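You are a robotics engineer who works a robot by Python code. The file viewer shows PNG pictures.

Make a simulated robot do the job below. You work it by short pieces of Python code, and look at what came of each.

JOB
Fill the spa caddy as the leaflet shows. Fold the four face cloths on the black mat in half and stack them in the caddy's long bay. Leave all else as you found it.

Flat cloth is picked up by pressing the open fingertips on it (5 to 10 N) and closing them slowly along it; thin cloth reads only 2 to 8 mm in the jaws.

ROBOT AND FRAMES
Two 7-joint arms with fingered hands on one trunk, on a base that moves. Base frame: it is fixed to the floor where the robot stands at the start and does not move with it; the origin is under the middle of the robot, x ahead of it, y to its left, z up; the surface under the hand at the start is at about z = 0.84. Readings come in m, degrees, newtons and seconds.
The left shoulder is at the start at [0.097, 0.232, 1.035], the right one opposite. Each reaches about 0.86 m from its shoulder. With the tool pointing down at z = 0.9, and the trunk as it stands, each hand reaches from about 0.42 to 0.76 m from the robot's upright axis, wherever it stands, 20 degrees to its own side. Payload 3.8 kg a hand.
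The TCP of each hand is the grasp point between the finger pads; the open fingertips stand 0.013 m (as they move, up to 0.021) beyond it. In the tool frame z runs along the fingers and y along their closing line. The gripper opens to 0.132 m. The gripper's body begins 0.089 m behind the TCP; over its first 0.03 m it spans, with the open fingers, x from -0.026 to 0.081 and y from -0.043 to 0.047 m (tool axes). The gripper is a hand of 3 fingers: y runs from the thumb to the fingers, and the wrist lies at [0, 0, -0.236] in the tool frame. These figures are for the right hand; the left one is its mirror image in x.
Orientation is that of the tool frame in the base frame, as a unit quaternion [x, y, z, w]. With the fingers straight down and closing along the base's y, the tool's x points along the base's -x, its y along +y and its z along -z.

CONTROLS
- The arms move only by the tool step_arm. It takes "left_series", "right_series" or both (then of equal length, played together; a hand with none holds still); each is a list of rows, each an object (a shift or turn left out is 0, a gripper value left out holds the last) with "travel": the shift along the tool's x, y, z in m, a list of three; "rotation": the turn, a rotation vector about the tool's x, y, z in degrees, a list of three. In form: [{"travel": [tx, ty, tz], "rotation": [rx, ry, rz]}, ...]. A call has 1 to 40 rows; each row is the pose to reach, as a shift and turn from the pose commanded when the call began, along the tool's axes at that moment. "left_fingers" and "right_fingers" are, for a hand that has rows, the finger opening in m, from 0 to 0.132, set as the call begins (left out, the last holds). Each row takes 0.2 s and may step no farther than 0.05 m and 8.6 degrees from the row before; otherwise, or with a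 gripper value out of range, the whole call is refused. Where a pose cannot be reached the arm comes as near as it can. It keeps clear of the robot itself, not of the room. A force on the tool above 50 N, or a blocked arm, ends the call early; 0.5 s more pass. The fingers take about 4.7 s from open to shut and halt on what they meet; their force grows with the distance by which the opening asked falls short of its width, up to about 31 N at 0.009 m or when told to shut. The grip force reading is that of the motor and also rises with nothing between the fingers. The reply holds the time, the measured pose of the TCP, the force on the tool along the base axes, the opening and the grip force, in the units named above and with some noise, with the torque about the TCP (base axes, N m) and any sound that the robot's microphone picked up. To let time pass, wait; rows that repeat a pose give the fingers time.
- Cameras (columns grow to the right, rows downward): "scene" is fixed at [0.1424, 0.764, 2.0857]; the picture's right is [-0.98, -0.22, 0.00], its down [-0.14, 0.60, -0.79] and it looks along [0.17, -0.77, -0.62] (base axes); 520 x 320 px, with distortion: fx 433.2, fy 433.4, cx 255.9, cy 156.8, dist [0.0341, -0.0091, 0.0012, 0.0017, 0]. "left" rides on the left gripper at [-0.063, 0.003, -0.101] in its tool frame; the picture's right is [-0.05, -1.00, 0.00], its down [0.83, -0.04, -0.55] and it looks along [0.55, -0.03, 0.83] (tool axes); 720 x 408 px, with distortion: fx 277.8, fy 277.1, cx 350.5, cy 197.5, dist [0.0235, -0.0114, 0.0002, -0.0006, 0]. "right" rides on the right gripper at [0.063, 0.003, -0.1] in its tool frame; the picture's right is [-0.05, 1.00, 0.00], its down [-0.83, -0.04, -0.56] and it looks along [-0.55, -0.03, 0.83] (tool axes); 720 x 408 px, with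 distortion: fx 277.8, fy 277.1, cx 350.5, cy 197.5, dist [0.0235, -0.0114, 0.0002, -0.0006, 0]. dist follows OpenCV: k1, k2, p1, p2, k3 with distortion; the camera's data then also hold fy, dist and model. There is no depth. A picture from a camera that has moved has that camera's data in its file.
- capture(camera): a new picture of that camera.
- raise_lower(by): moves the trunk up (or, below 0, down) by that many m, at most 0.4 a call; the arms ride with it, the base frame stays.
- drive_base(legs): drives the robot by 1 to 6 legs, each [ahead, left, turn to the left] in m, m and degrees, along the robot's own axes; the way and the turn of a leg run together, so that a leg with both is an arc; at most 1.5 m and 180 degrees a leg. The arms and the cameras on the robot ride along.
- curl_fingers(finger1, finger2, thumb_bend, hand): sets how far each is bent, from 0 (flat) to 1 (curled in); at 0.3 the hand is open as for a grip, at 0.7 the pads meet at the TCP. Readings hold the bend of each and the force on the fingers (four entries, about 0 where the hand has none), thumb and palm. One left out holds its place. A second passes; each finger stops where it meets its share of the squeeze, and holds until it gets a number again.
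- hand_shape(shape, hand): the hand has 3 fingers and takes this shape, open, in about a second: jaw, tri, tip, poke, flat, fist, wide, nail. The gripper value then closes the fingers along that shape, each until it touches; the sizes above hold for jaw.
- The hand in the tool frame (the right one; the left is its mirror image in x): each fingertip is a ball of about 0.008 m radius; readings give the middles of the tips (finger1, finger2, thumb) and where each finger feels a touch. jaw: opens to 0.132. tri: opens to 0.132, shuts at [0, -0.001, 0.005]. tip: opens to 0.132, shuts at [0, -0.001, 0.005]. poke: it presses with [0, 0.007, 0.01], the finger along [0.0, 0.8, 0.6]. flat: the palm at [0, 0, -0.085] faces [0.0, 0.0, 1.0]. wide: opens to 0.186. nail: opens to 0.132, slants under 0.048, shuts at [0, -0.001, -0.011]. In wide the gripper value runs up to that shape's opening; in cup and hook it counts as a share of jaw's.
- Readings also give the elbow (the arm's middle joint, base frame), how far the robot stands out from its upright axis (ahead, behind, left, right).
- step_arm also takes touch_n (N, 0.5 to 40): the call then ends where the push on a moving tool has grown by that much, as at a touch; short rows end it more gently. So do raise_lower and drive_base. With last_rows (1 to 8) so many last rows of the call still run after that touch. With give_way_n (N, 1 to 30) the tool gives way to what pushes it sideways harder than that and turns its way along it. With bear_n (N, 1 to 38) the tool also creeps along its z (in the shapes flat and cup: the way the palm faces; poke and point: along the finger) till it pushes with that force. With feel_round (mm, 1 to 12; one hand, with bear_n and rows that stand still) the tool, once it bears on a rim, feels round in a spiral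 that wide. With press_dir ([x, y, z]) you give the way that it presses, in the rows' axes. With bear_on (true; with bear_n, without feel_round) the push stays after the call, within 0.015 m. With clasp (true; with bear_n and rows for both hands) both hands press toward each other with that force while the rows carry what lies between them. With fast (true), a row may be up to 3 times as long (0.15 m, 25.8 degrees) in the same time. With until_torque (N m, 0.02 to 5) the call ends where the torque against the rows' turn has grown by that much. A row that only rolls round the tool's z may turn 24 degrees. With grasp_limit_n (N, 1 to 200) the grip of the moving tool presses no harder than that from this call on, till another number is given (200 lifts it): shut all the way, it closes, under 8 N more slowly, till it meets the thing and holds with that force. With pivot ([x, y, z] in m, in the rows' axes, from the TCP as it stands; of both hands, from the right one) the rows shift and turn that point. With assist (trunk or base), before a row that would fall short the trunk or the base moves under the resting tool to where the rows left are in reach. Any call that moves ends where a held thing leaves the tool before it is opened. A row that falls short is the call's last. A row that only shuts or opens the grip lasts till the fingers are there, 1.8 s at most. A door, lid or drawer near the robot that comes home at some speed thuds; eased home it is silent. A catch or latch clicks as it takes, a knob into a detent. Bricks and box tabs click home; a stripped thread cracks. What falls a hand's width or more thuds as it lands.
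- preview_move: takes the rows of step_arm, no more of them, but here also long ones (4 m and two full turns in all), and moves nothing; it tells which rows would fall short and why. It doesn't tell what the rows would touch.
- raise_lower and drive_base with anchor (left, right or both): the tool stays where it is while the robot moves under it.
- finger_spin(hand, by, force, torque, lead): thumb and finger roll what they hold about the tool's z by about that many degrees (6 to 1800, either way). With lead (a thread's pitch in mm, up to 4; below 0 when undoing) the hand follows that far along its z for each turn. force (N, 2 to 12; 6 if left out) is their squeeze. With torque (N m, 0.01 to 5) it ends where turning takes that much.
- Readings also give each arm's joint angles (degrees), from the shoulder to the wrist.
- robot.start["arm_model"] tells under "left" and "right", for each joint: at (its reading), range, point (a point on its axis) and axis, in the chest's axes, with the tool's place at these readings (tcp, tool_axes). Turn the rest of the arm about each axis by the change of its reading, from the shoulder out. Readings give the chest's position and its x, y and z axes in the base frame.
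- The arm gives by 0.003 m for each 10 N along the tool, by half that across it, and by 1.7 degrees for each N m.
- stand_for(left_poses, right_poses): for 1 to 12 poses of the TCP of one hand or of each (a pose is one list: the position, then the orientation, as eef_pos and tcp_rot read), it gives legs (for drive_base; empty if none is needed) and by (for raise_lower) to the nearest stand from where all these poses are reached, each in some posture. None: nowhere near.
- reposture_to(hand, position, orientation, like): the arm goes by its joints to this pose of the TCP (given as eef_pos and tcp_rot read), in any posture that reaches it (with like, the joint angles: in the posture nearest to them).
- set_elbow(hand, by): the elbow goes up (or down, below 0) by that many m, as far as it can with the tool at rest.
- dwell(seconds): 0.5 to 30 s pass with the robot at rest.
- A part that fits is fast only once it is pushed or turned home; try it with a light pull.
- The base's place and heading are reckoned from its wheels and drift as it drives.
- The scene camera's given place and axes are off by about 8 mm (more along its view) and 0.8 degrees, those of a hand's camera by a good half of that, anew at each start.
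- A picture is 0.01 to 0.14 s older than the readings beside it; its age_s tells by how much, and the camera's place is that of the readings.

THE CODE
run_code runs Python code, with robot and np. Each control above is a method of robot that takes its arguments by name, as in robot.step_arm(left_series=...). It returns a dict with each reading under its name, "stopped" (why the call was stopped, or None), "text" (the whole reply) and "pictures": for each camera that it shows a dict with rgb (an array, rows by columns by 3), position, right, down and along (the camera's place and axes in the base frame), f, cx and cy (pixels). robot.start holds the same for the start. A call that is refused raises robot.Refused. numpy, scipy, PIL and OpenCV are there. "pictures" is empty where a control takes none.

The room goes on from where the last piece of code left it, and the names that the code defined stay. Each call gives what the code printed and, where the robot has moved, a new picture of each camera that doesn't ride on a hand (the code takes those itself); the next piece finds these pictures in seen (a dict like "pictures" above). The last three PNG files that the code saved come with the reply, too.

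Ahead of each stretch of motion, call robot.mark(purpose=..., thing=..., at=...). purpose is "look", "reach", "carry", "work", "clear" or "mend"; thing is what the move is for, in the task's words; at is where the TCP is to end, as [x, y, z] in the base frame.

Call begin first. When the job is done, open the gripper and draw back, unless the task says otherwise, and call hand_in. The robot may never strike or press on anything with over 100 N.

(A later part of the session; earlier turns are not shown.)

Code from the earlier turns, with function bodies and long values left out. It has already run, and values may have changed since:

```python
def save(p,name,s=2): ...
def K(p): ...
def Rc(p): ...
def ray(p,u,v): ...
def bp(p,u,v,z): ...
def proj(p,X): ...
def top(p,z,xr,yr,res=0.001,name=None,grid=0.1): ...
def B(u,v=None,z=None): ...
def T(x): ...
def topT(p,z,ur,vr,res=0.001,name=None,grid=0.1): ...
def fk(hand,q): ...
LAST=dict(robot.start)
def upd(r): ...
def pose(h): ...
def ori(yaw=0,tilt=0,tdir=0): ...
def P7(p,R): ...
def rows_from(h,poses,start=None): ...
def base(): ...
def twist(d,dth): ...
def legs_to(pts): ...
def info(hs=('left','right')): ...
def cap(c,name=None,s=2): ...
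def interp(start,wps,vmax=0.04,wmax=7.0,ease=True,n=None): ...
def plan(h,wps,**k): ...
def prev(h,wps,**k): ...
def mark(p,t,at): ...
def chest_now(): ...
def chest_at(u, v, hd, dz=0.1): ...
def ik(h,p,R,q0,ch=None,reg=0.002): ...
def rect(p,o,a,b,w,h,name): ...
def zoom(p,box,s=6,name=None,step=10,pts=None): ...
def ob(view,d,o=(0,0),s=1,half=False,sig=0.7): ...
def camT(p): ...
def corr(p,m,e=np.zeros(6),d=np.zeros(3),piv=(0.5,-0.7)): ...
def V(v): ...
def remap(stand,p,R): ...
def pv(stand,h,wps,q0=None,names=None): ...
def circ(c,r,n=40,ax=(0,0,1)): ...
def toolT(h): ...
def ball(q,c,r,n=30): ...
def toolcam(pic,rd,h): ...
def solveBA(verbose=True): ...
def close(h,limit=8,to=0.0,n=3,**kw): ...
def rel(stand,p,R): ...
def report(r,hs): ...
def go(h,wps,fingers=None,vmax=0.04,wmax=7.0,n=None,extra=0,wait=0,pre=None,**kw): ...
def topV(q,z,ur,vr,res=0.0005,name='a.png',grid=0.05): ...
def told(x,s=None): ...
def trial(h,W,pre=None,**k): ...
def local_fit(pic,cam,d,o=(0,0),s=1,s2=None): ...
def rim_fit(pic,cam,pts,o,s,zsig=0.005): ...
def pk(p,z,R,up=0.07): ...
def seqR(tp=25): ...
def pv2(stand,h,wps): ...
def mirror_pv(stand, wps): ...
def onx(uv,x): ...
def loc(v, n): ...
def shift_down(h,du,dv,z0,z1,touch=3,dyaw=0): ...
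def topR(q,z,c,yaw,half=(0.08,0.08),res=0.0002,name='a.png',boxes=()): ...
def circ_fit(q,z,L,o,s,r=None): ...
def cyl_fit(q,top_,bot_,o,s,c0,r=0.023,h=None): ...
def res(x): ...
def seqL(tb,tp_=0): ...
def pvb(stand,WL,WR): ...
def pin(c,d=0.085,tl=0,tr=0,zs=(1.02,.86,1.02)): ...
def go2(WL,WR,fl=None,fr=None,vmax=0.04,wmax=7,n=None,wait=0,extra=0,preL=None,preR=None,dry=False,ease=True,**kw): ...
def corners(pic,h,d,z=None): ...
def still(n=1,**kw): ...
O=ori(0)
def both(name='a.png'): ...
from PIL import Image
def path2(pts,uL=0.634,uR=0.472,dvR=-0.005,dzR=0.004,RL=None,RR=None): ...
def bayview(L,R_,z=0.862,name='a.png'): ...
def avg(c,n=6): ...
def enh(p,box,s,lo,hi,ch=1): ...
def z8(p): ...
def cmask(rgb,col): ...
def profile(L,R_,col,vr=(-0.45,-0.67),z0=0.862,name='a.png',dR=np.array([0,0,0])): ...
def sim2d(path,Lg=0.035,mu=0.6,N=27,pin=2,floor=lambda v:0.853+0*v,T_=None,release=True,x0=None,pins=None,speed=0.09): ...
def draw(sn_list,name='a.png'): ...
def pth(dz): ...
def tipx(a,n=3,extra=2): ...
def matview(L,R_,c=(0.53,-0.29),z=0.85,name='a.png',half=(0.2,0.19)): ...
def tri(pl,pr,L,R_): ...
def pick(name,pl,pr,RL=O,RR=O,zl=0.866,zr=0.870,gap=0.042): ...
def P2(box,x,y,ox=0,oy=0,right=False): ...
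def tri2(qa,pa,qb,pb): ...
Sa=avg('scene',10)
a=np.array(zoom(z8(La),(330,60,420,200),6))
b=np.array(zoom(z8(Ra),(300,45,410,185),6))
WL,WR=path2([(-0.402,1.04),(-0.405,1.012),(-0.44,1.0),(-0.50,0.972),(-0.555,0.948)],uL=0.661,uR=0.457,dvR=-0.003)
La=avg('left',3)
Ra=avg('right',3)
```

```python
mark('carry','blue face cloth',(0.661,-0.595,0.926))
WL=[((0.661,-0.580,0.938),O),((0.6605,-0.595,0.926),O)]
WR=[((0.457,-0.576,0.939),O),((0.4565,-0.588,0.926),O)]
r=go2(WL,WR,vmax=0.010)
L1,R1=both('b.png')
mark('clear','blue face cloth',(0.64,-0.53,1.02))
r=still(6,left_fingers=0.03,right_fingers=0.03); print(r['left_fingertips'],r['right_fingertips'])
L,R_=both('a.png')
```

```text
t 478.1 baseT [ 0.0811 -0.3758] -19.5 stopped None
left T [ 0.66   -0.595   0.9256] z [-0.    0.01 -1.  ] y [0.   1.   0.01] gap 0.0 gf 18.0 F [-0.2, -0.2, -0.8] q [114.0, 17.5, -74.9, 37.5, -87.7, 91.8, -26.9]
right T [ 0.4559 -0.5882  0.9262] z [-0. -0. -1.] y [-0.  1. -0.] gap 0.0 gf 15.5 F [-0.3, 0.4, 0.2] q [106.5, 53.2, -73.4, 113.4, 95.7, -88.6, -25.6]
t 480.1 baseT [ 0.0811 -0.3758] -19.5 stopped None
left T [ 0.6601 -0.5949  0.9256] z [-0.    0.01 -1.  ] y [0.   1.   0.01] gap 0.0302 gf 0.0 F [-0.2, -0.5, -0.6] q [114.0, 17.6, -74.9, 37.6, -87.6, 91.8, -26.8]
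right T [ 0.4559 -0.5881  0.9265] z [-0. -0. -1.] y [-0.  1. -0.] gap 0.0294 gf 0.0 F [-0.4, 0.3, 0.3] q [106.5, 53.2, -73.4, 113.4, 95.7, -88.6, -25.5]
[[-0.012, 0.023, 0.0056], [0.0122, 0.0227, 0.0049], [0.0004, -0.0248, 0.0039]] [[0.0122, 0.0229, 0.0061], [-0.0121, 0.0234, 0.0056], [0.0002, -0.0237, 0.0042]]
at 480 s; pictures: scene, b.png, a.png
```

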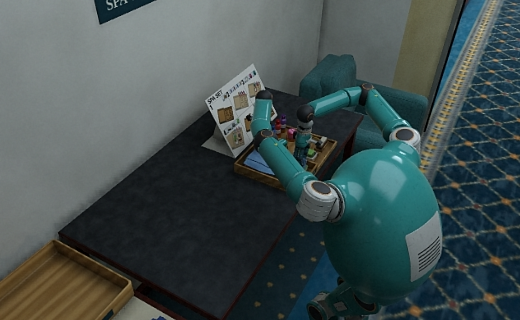

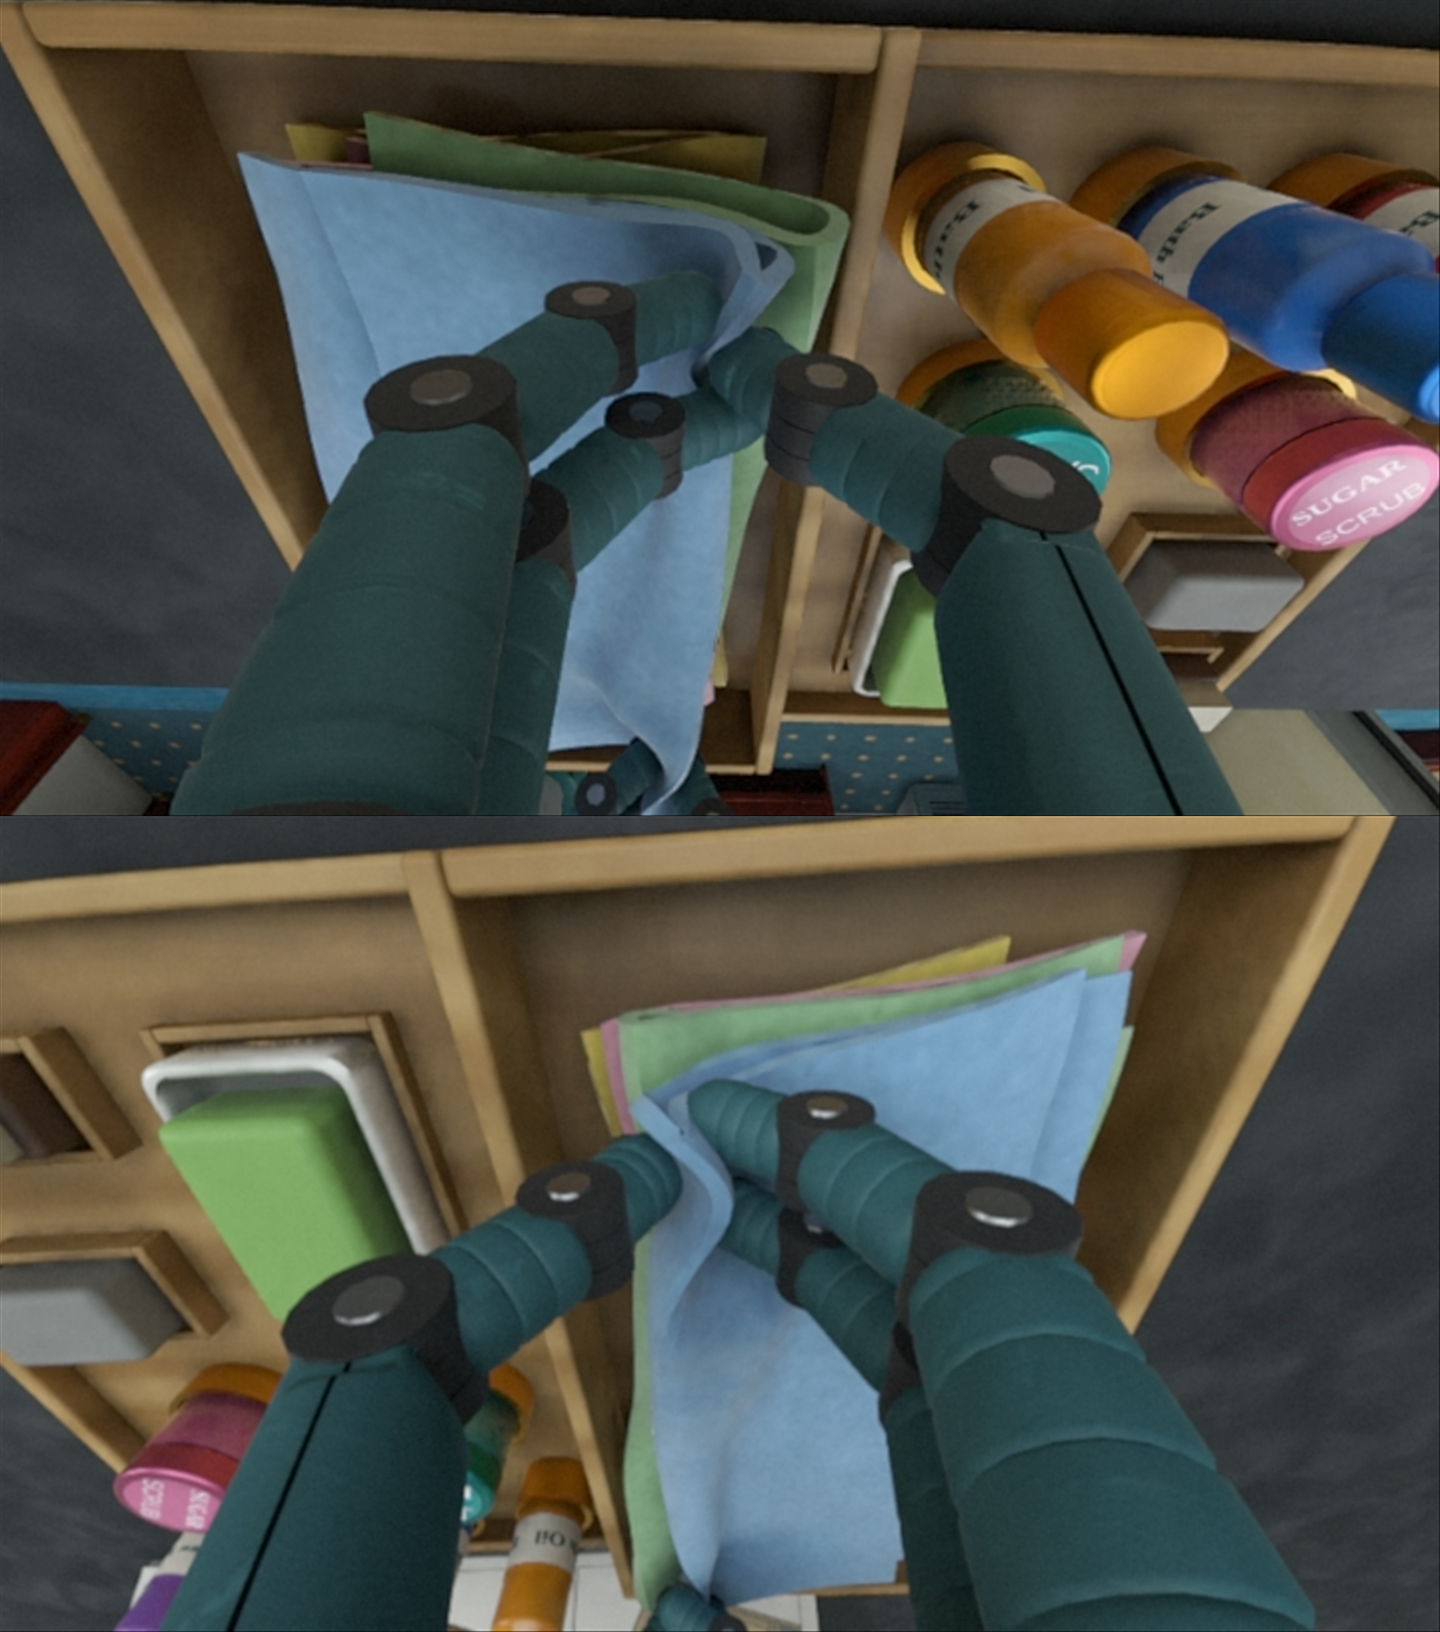

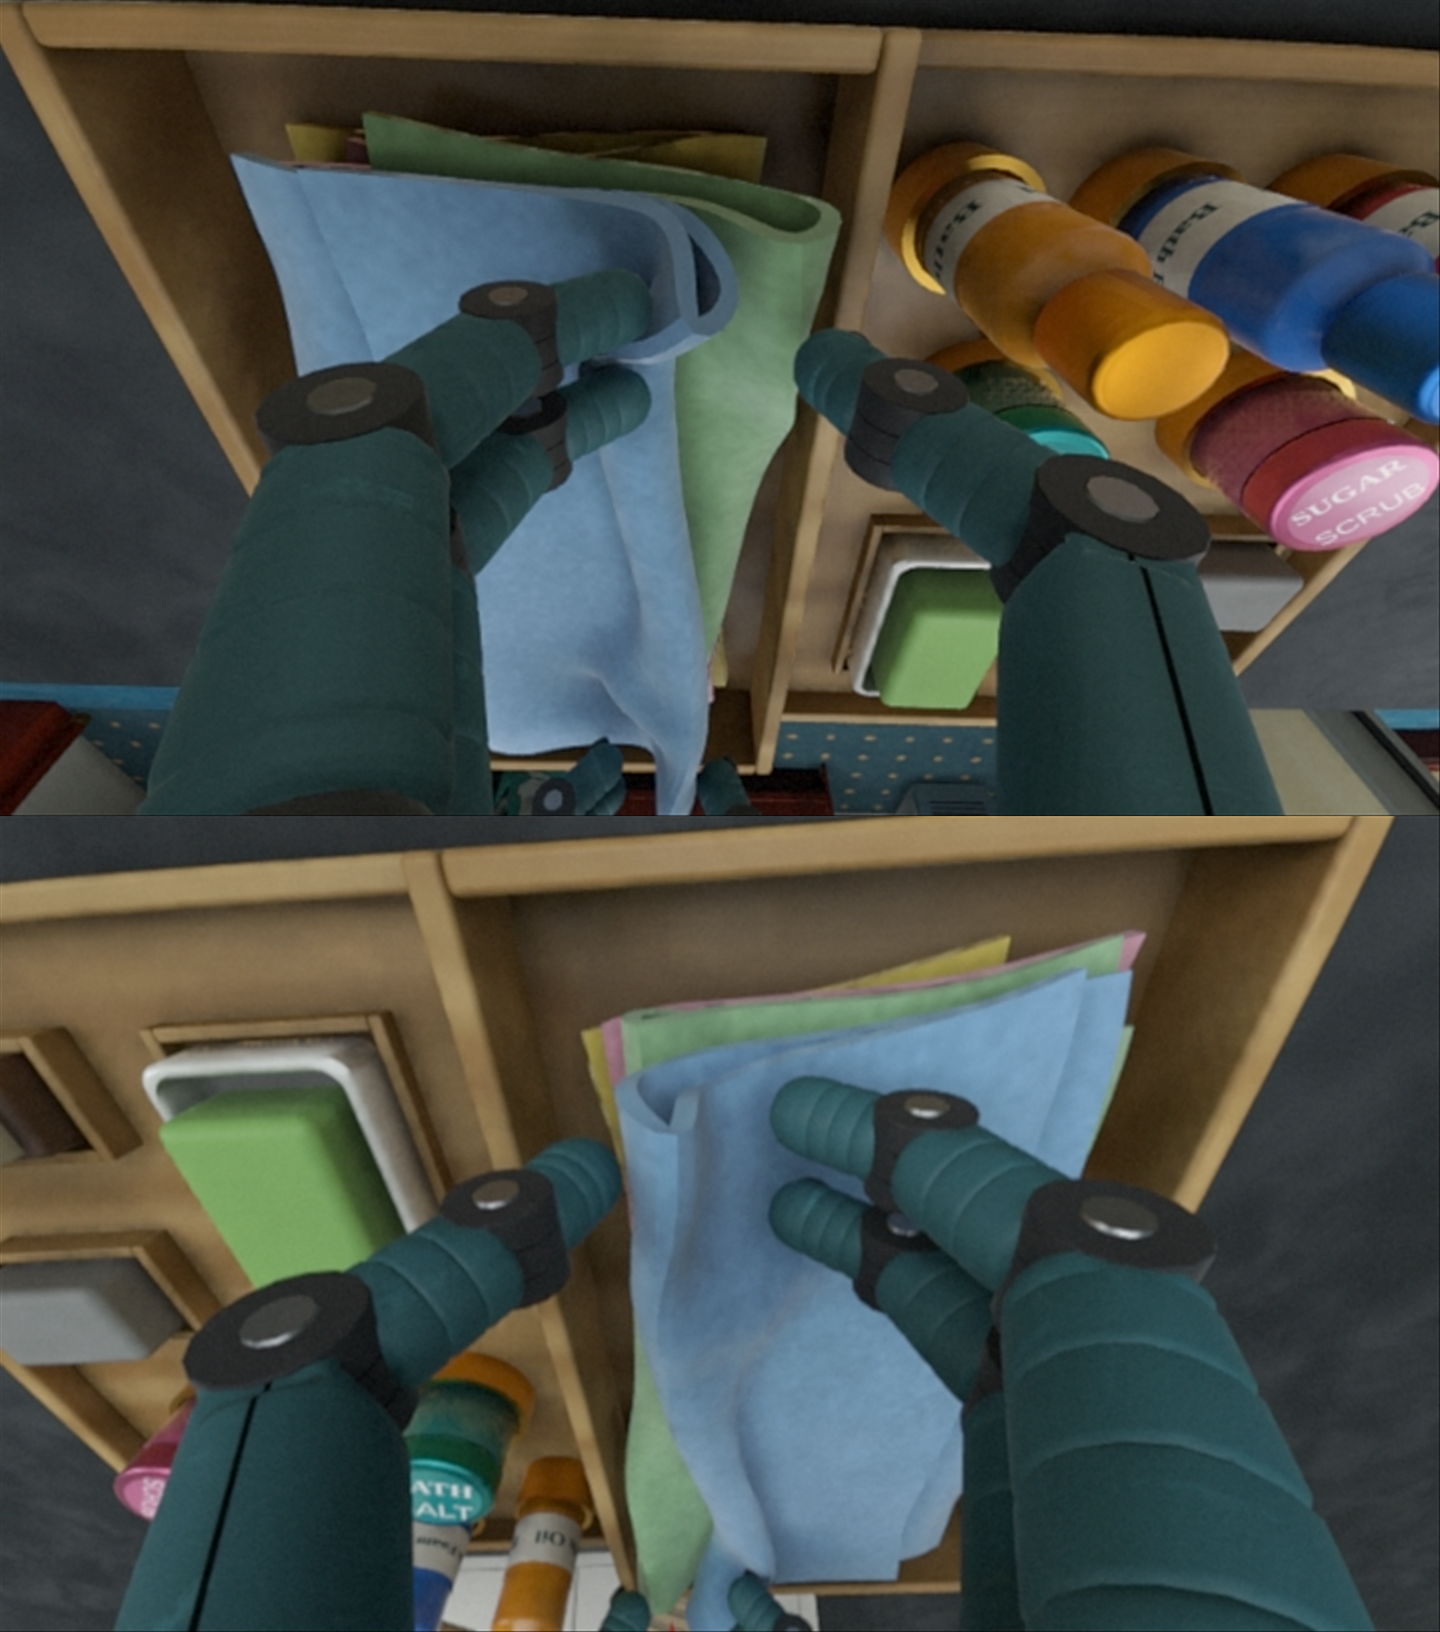

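```python
print(LAST['left_bend'])
r=upd(robot.curl_fingers(hand='left',finger2=0.42)); report(r,['left']); print(r['left_fingertips'],r['left_bend'])
L,R_=both('a.png')
```

```text
[0.61, 0.61, 0.61]
t 481.2 baseT [ 0.0811 -0.3758] -19.5 stopped None
left T [ 0.6601 -0.5949  0.9256] z [-0.    0.01 -1.  ] y [0.   1.   0.01] gap 0.0336 gf 0.1 F [-0.1, -0.5, -0.6] q [114.0, 17.6, -74.9, 37.6, -87.6, 91.8, -26.8]
[[-0.012, 0.023, 0.0056], [0.0114, 0.0517, 0.0059], [0.0004, -0.0248, 0.0039]] [0.61, 0.43, 0.61]
at 481 s; pictures: scene, a.png
```

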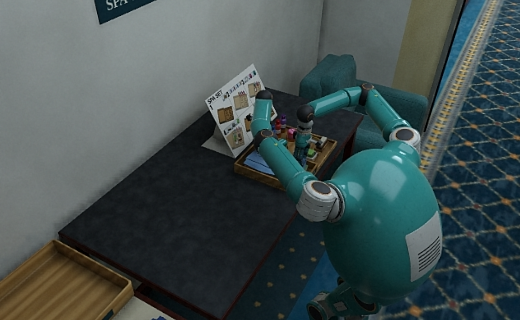

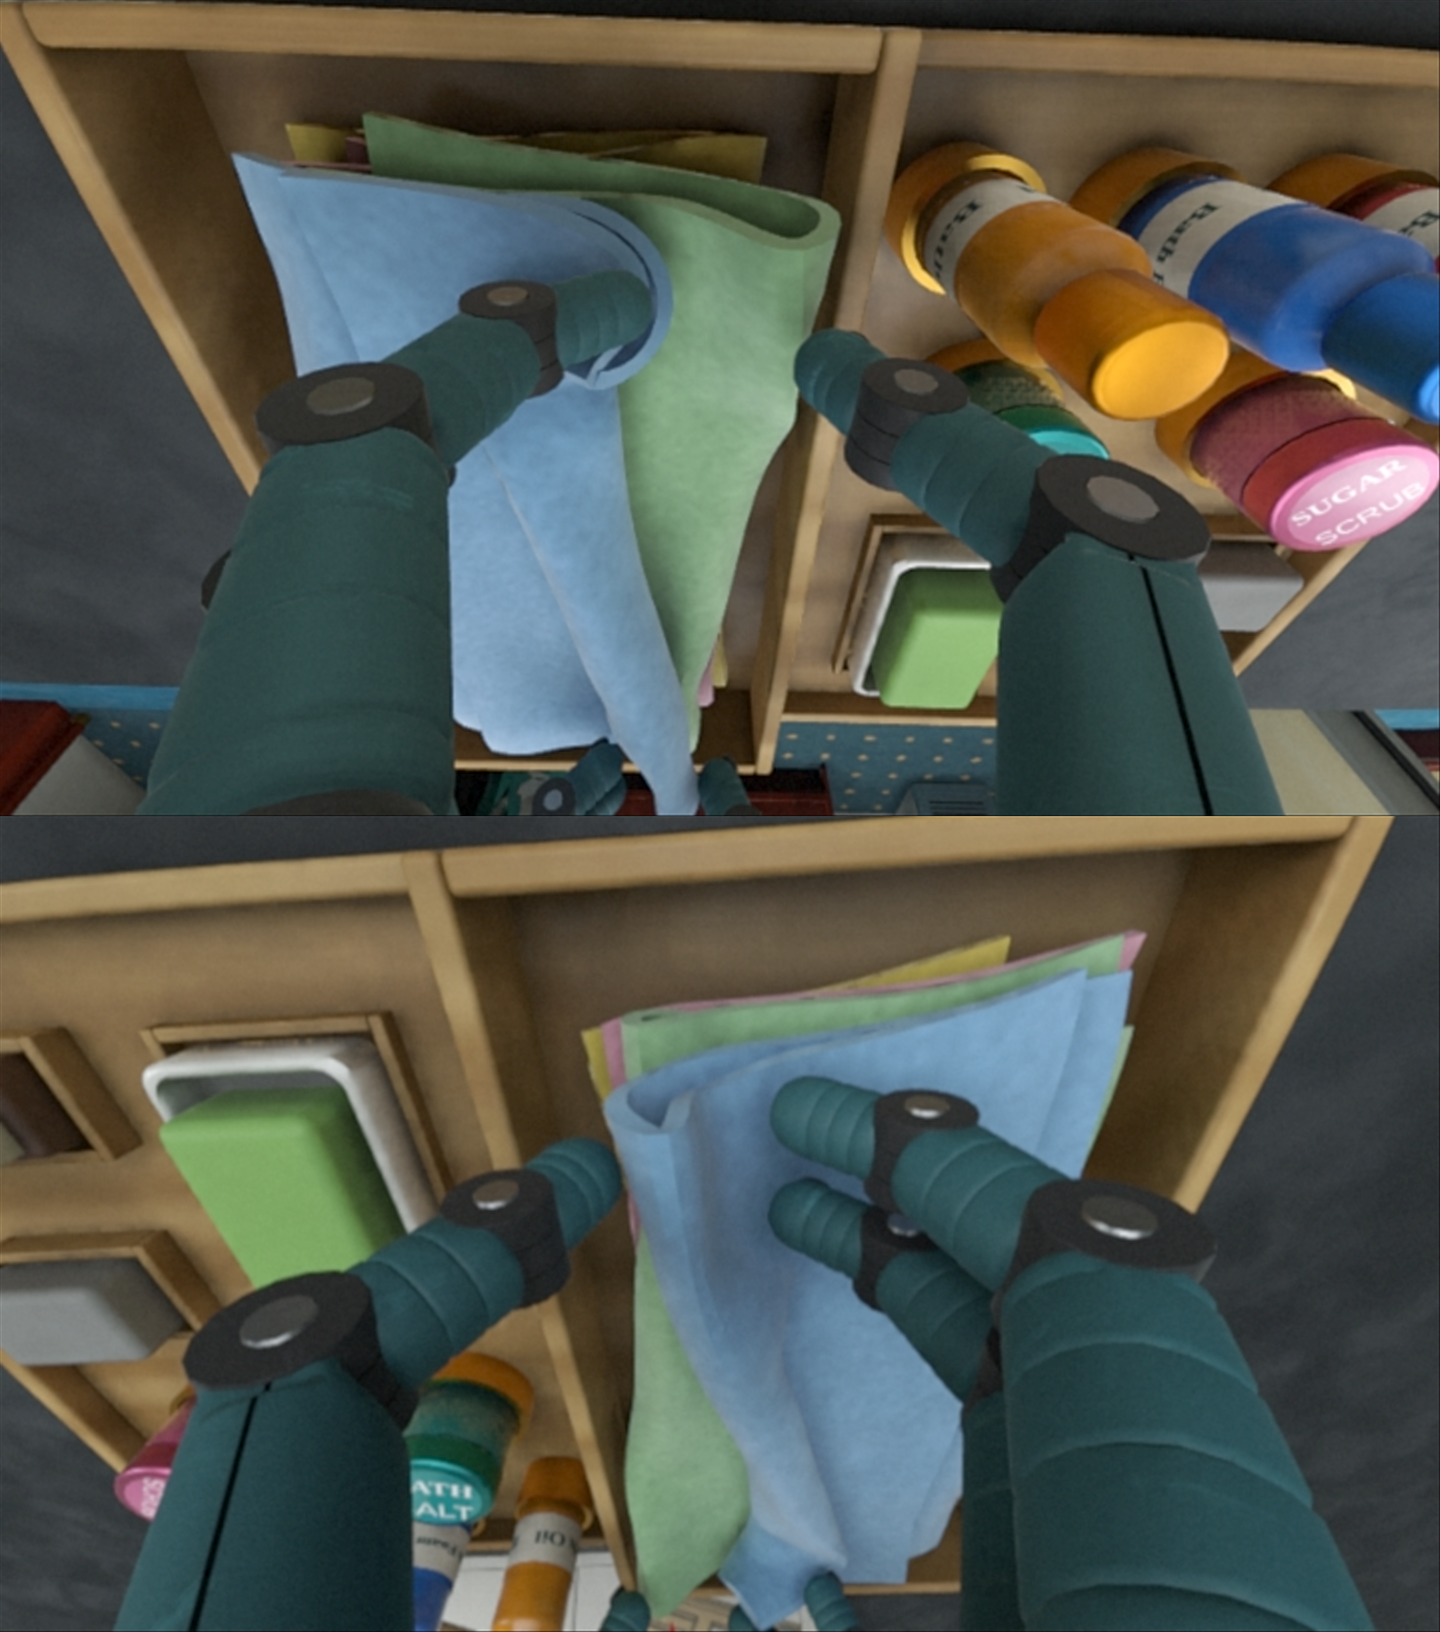

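```python
mark('mend','blue face cloth',(0.66,-0.595,0.926))
r=upd(robot.curl_fingers(hand='left',finger2=0.74)); report(r,['left']); print(r['left_fingertips'],r['left_bend'])
L,R_=both('a.png')
```

```text
t 482.6 baseT [ 0.0811 -0.3758] -19.5 stopped None
left T [ 0.6601 -0.5949  0.9256] z [-0.    0.01 -1.  ] y [0.   1.   0.01] gap 0.0336 gf 0.0 F [-0.1, -0.4, -0.7] q [114.0, 17.6, -74.9, 37.6, -87.7, 91.8, -26.8]
[[-0.012, 0.023, 0.0056], [0.0123, 0.0191, 0.0041], [0.0004, -0.0248, 0.0039]] [0.61, 0.64, 0.61]
at 483 s; pictures: scene, a.png
```

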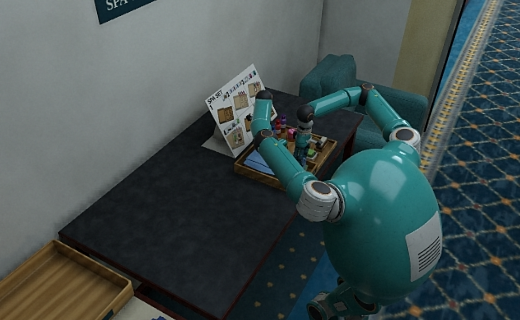

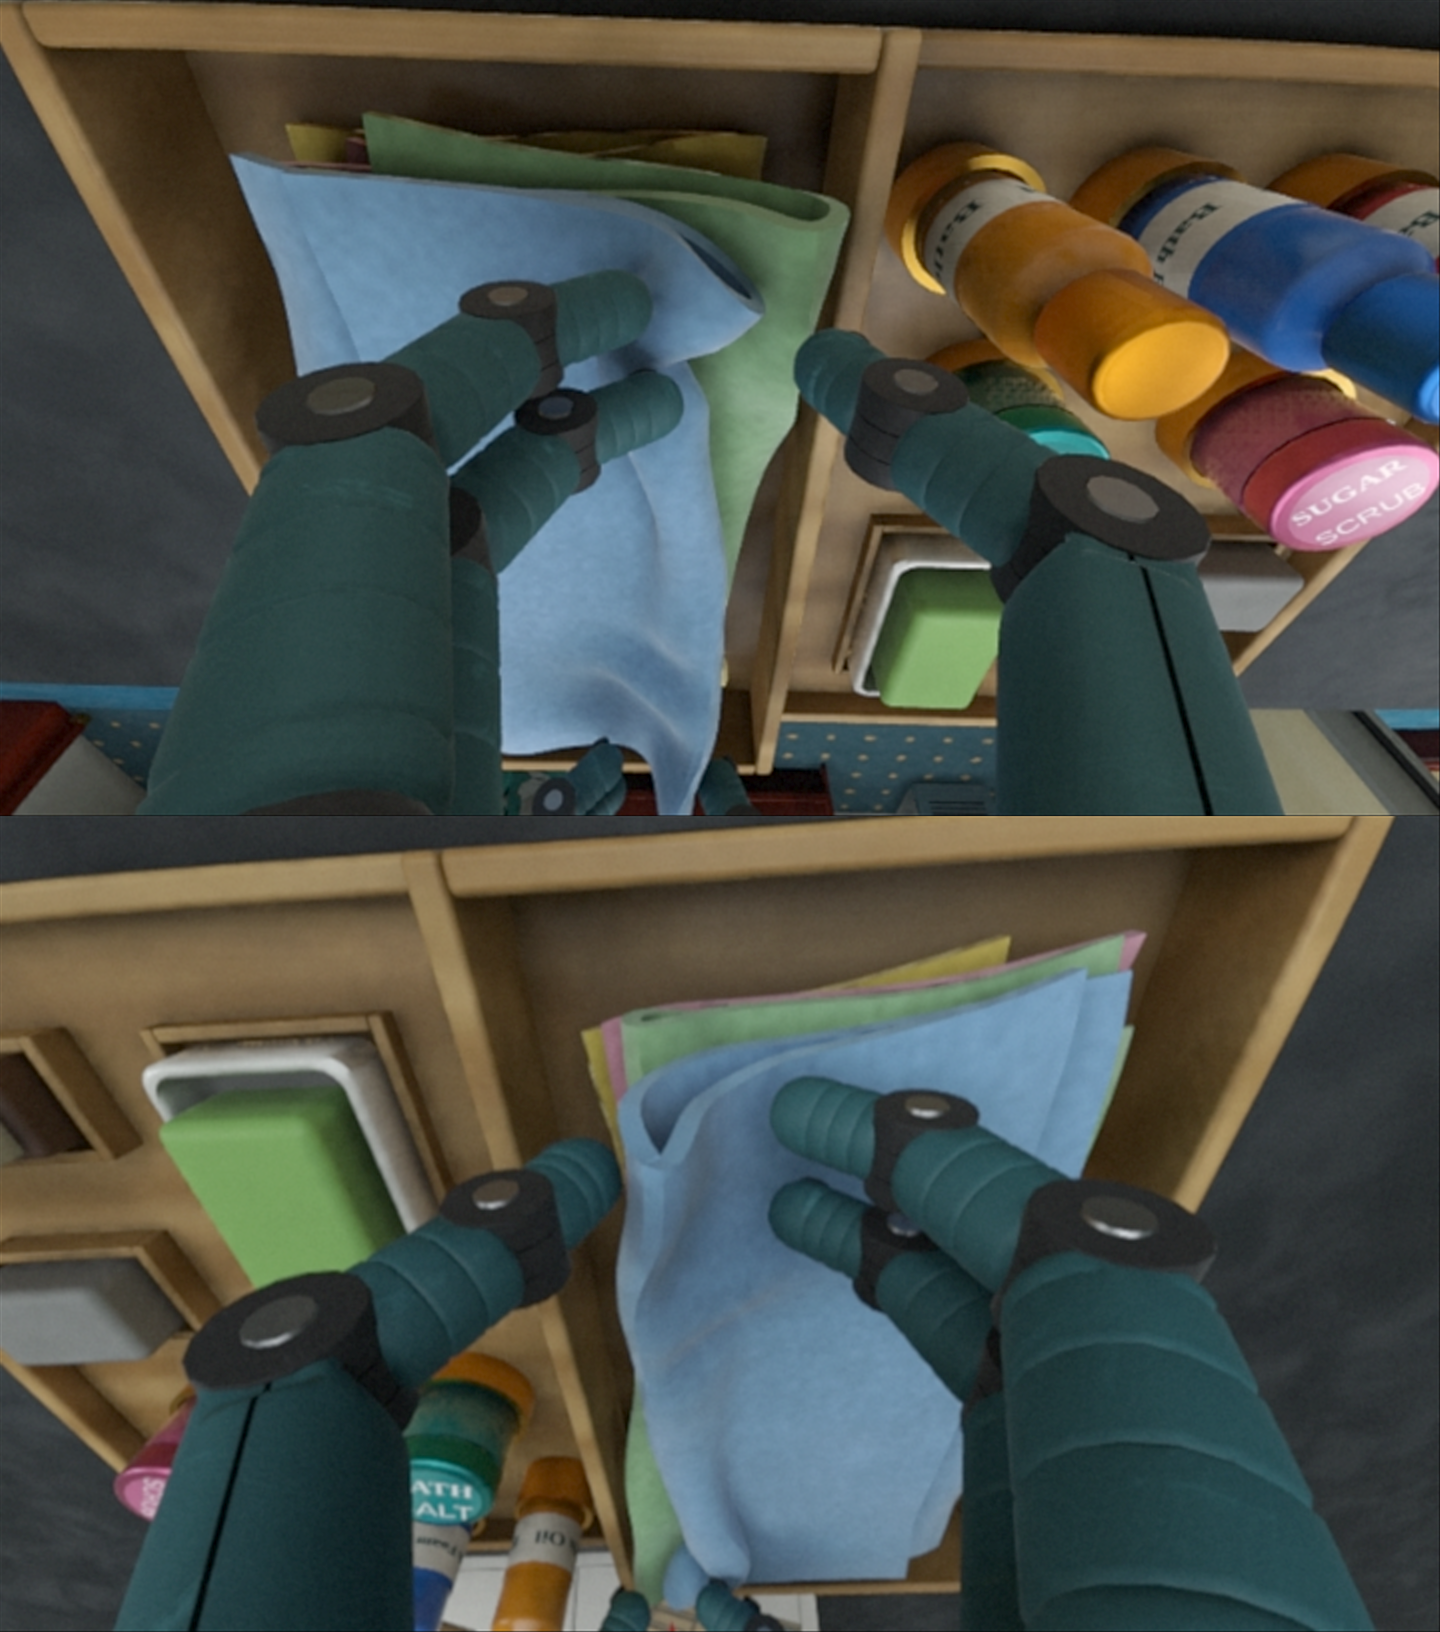

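```python
La=avg('left',4); Ra=avg('right',4)
rr=robot.capture(camera='left'); print(rr.get('left_bend'),rr.get('left_fingertips'),rr.get('time'))
zoom(z8(La),(250,90,450,280),5,name='a.png'); zoom(z8(Ra),(300,340,420,408),10,name='b.png')
```

```text
None None None
at 483 s; pictures: a.png, b.png
```

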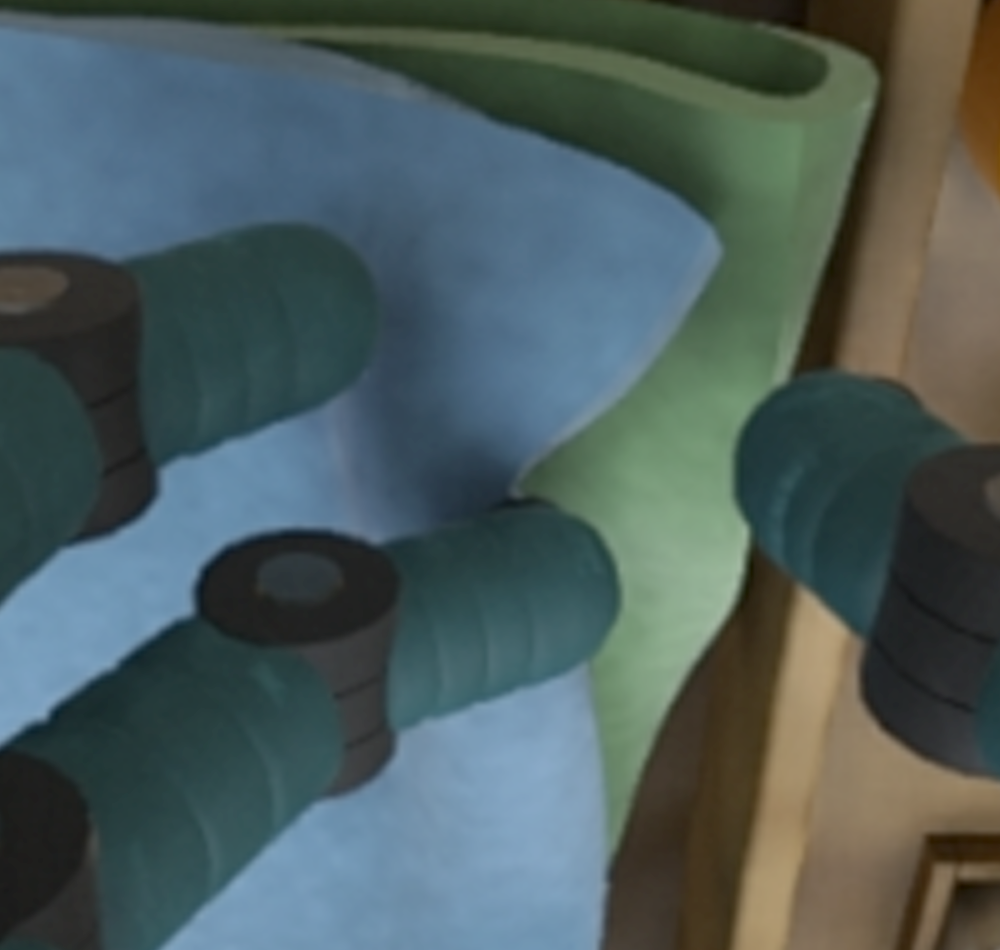

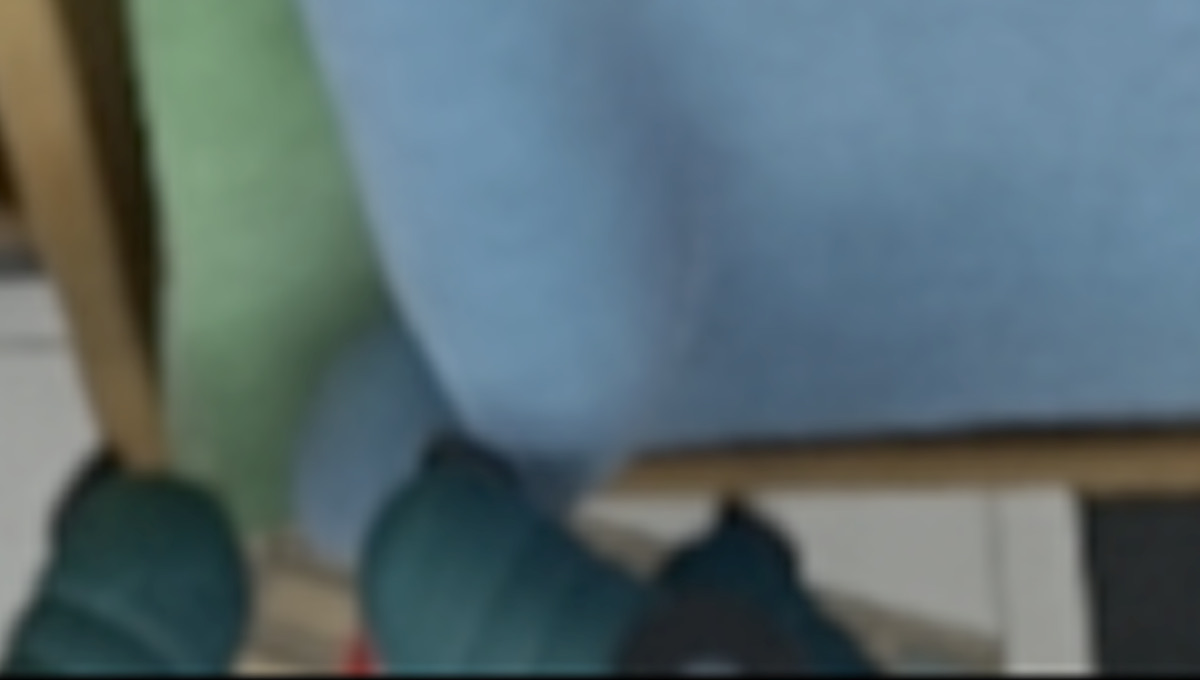

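```python
mark('clear','blue face cloth',(0.64,-0.53,1.02))
r=go2([((0.660,-0.598,0.941),O)],[((0.456,-0.588,0.943),O)],vmax=0.008); print(r['left_bend'],r['left_fingertips'])
La=avg('left',3); Ra=avg('right',3); L,R_=both('a.png'); zoom(z8(Ra),(290,320,430,408),9,name='b.png')
```

```text
t 484.7 baseT [ 0.0811 -0.3758] -19.5 stopped None
left T [ 0.6604 -0.598   0.9408] z [ 0. -0. -1.] y [ 0.  1. -0.] gap 0.0336 gf 0.0 F [-0.3, -0.4, -0.9] q [115.4, 17.5, -74.4, 36.8, -87.2, 92.7, -27.1]
right T [ 0.4562 -0.5878  0.9426] z [ 0.  0. -1.] y [-0.  1.  0.] gap 0.0294 gf 0.0 F [-0.2, 0.2, 0.1] q [107.8, 53.8, -72.1, 113.4, 97.3, -89.7, -25.6]
[0.61, 0.74, 0.61] [[-0.012, 0.023, 0.0056], [0.0123, 0.0016, 0.0011], [0.0004, -0.0248, 0.0039]]
at 485 s; pictures: scene, a.png, b.png
```

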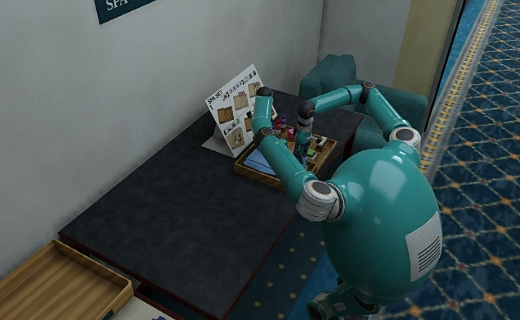

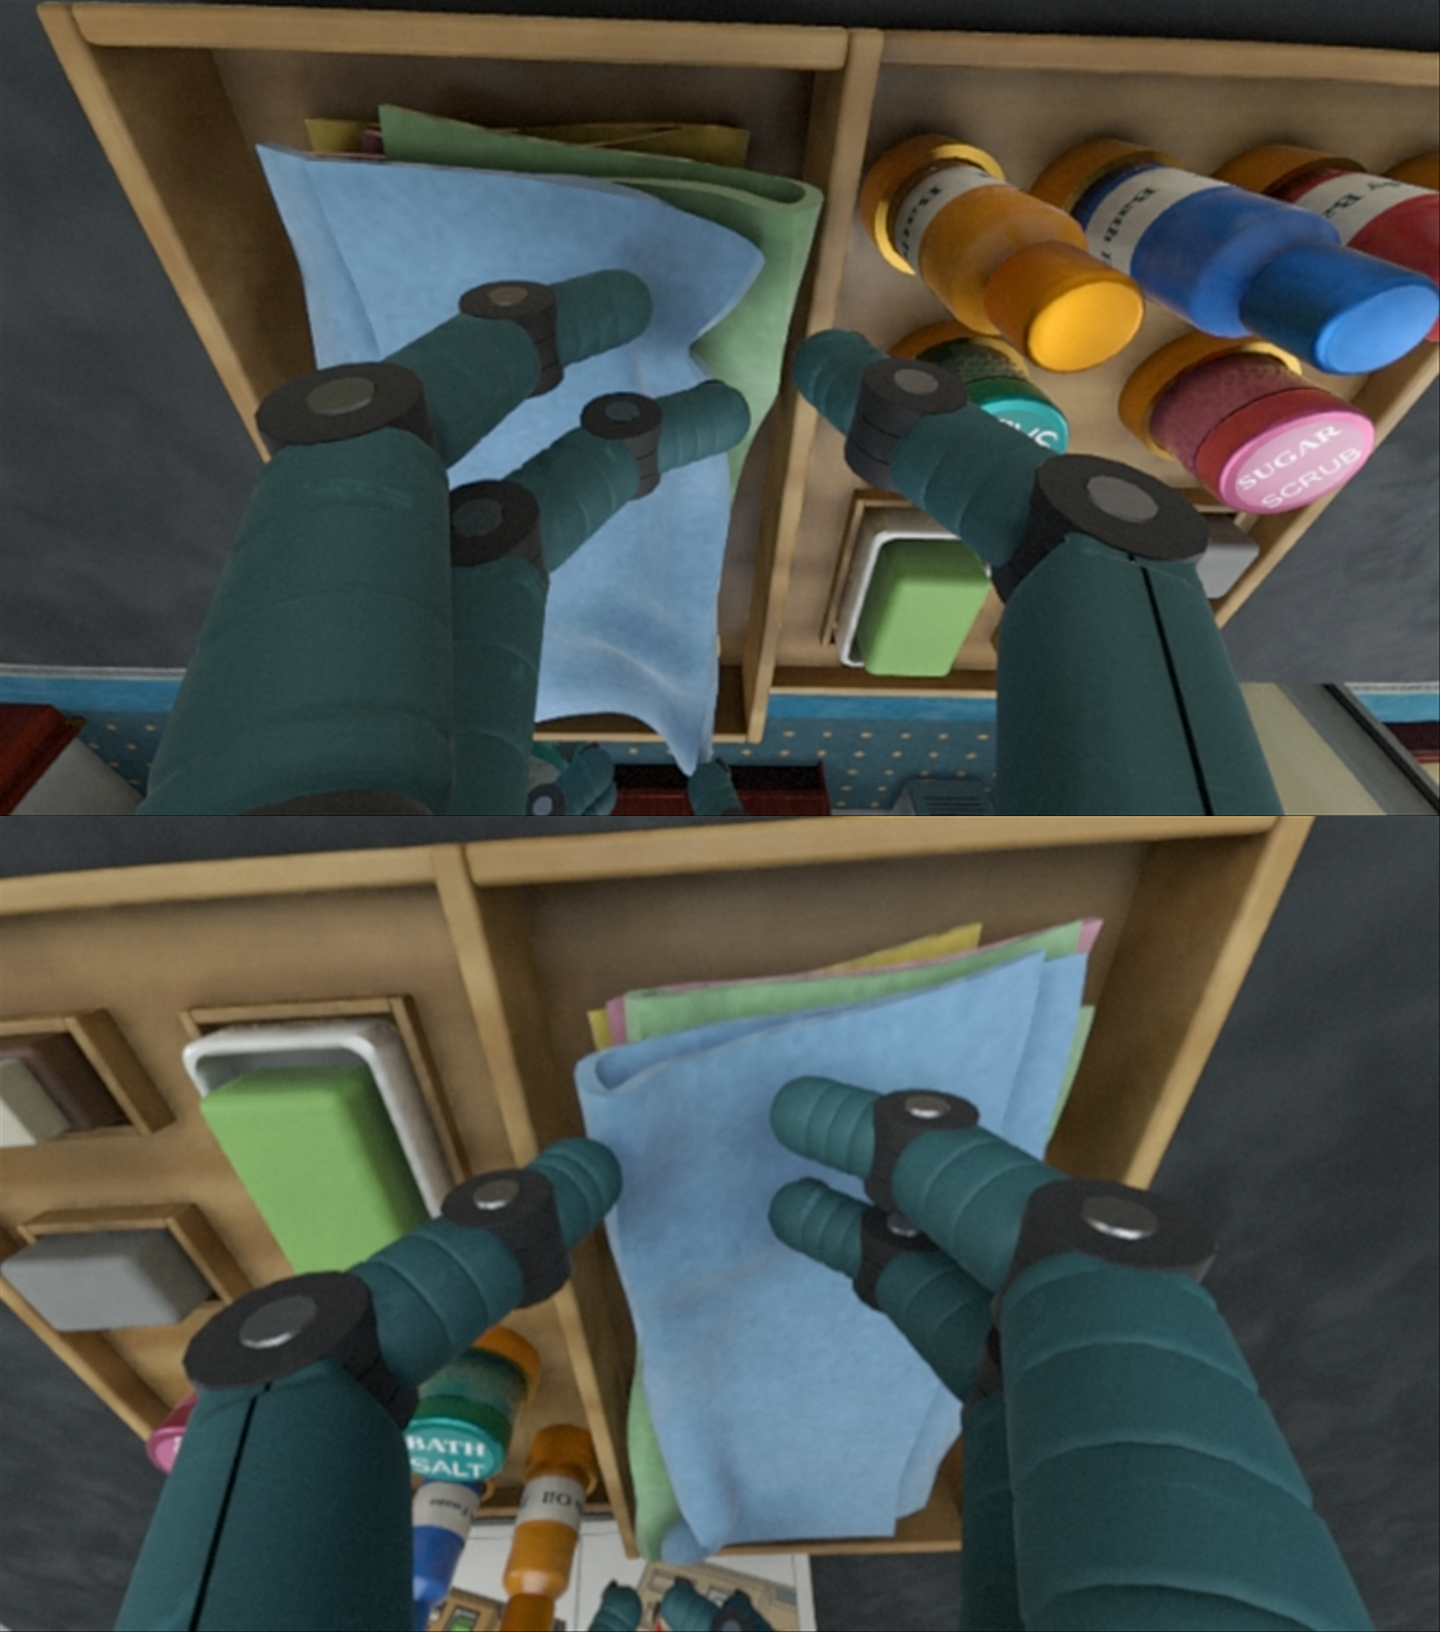

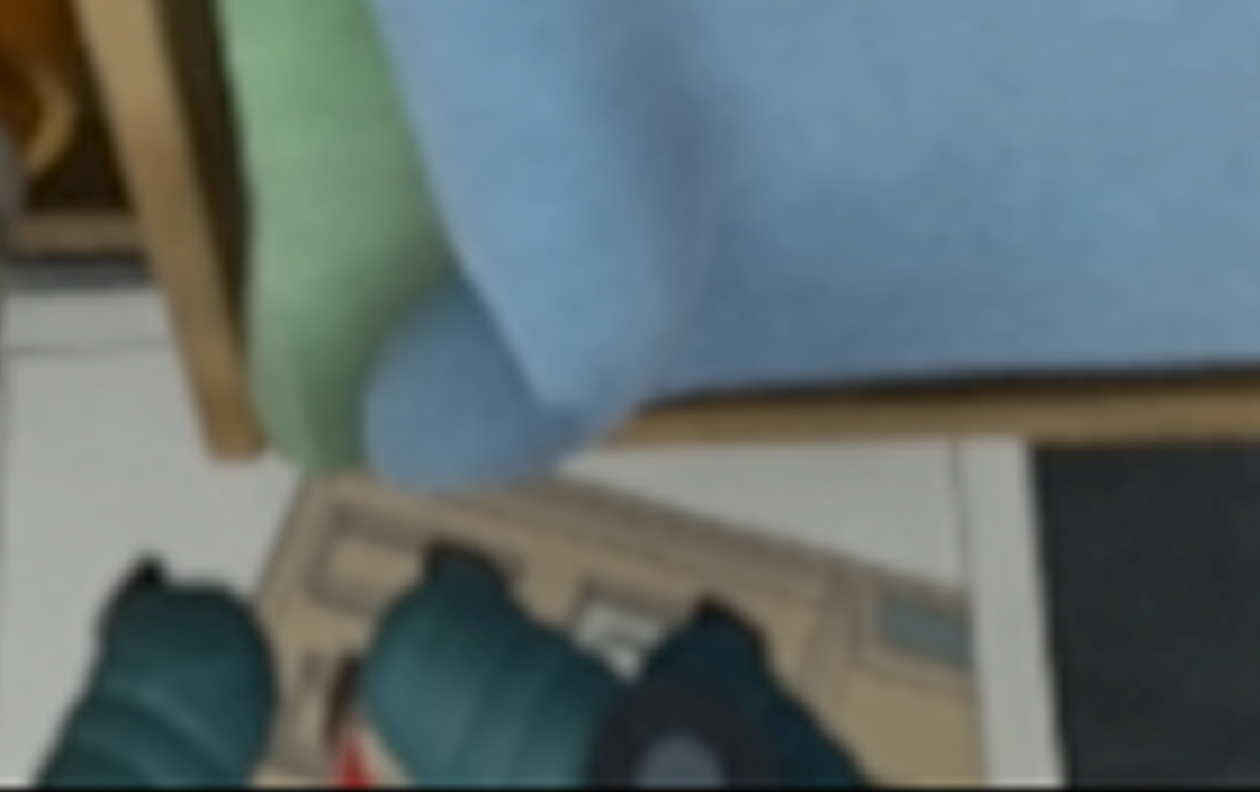

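```python
mark('clear','blue face cloth',(0.645,-0.53,1.04))
WL=[((0.65,-0.53,1.04),O)]; WR=[((0.46,-0.53,1.044),O)]
r=go2(WL,WR,fl=0.09,fr=0.09,preL=[((0.660,-0.594,0.975),O)],preR=[((0.456,-0.586,0.977),O)],vmax=0.022); print(r['left_bend'])
La=avg('left'); Ra=avg('right'); L,R_=both('b.png'); bayview(z8(La),z8(Ra),z=0.898); out=profile(La,Ra,'blue',name='c.png',z0=0.898)
```

```text
t 487.0 baseT [ 0.0811 -0.3758] -19.5 stopped None
left T [ 0.6505 -0.53    1.0405] z [-0.  0. -1.] y [0. 1. 0.] gap 0.0882 gf 0.0 F [-0.6, -0.4, -1.1] q [119.7, 34.1, -70.6, 57.7, -82.6, 101.8, -19.9]
right T [ 0.4602 -0.5297  1.0441] z [-0. -0. -1.] y [-0.  1. -0.] gap 0.0882 gf 0.0 F [-0.3, 0.1, 0.3] q [120.1, 45.8, -67.4, 104.6, 108.2, -97.8, -21.5]
[0.43, 0.43, 0.44]
at 487 s; pictures: scene, b.png, a.png, c.png
```

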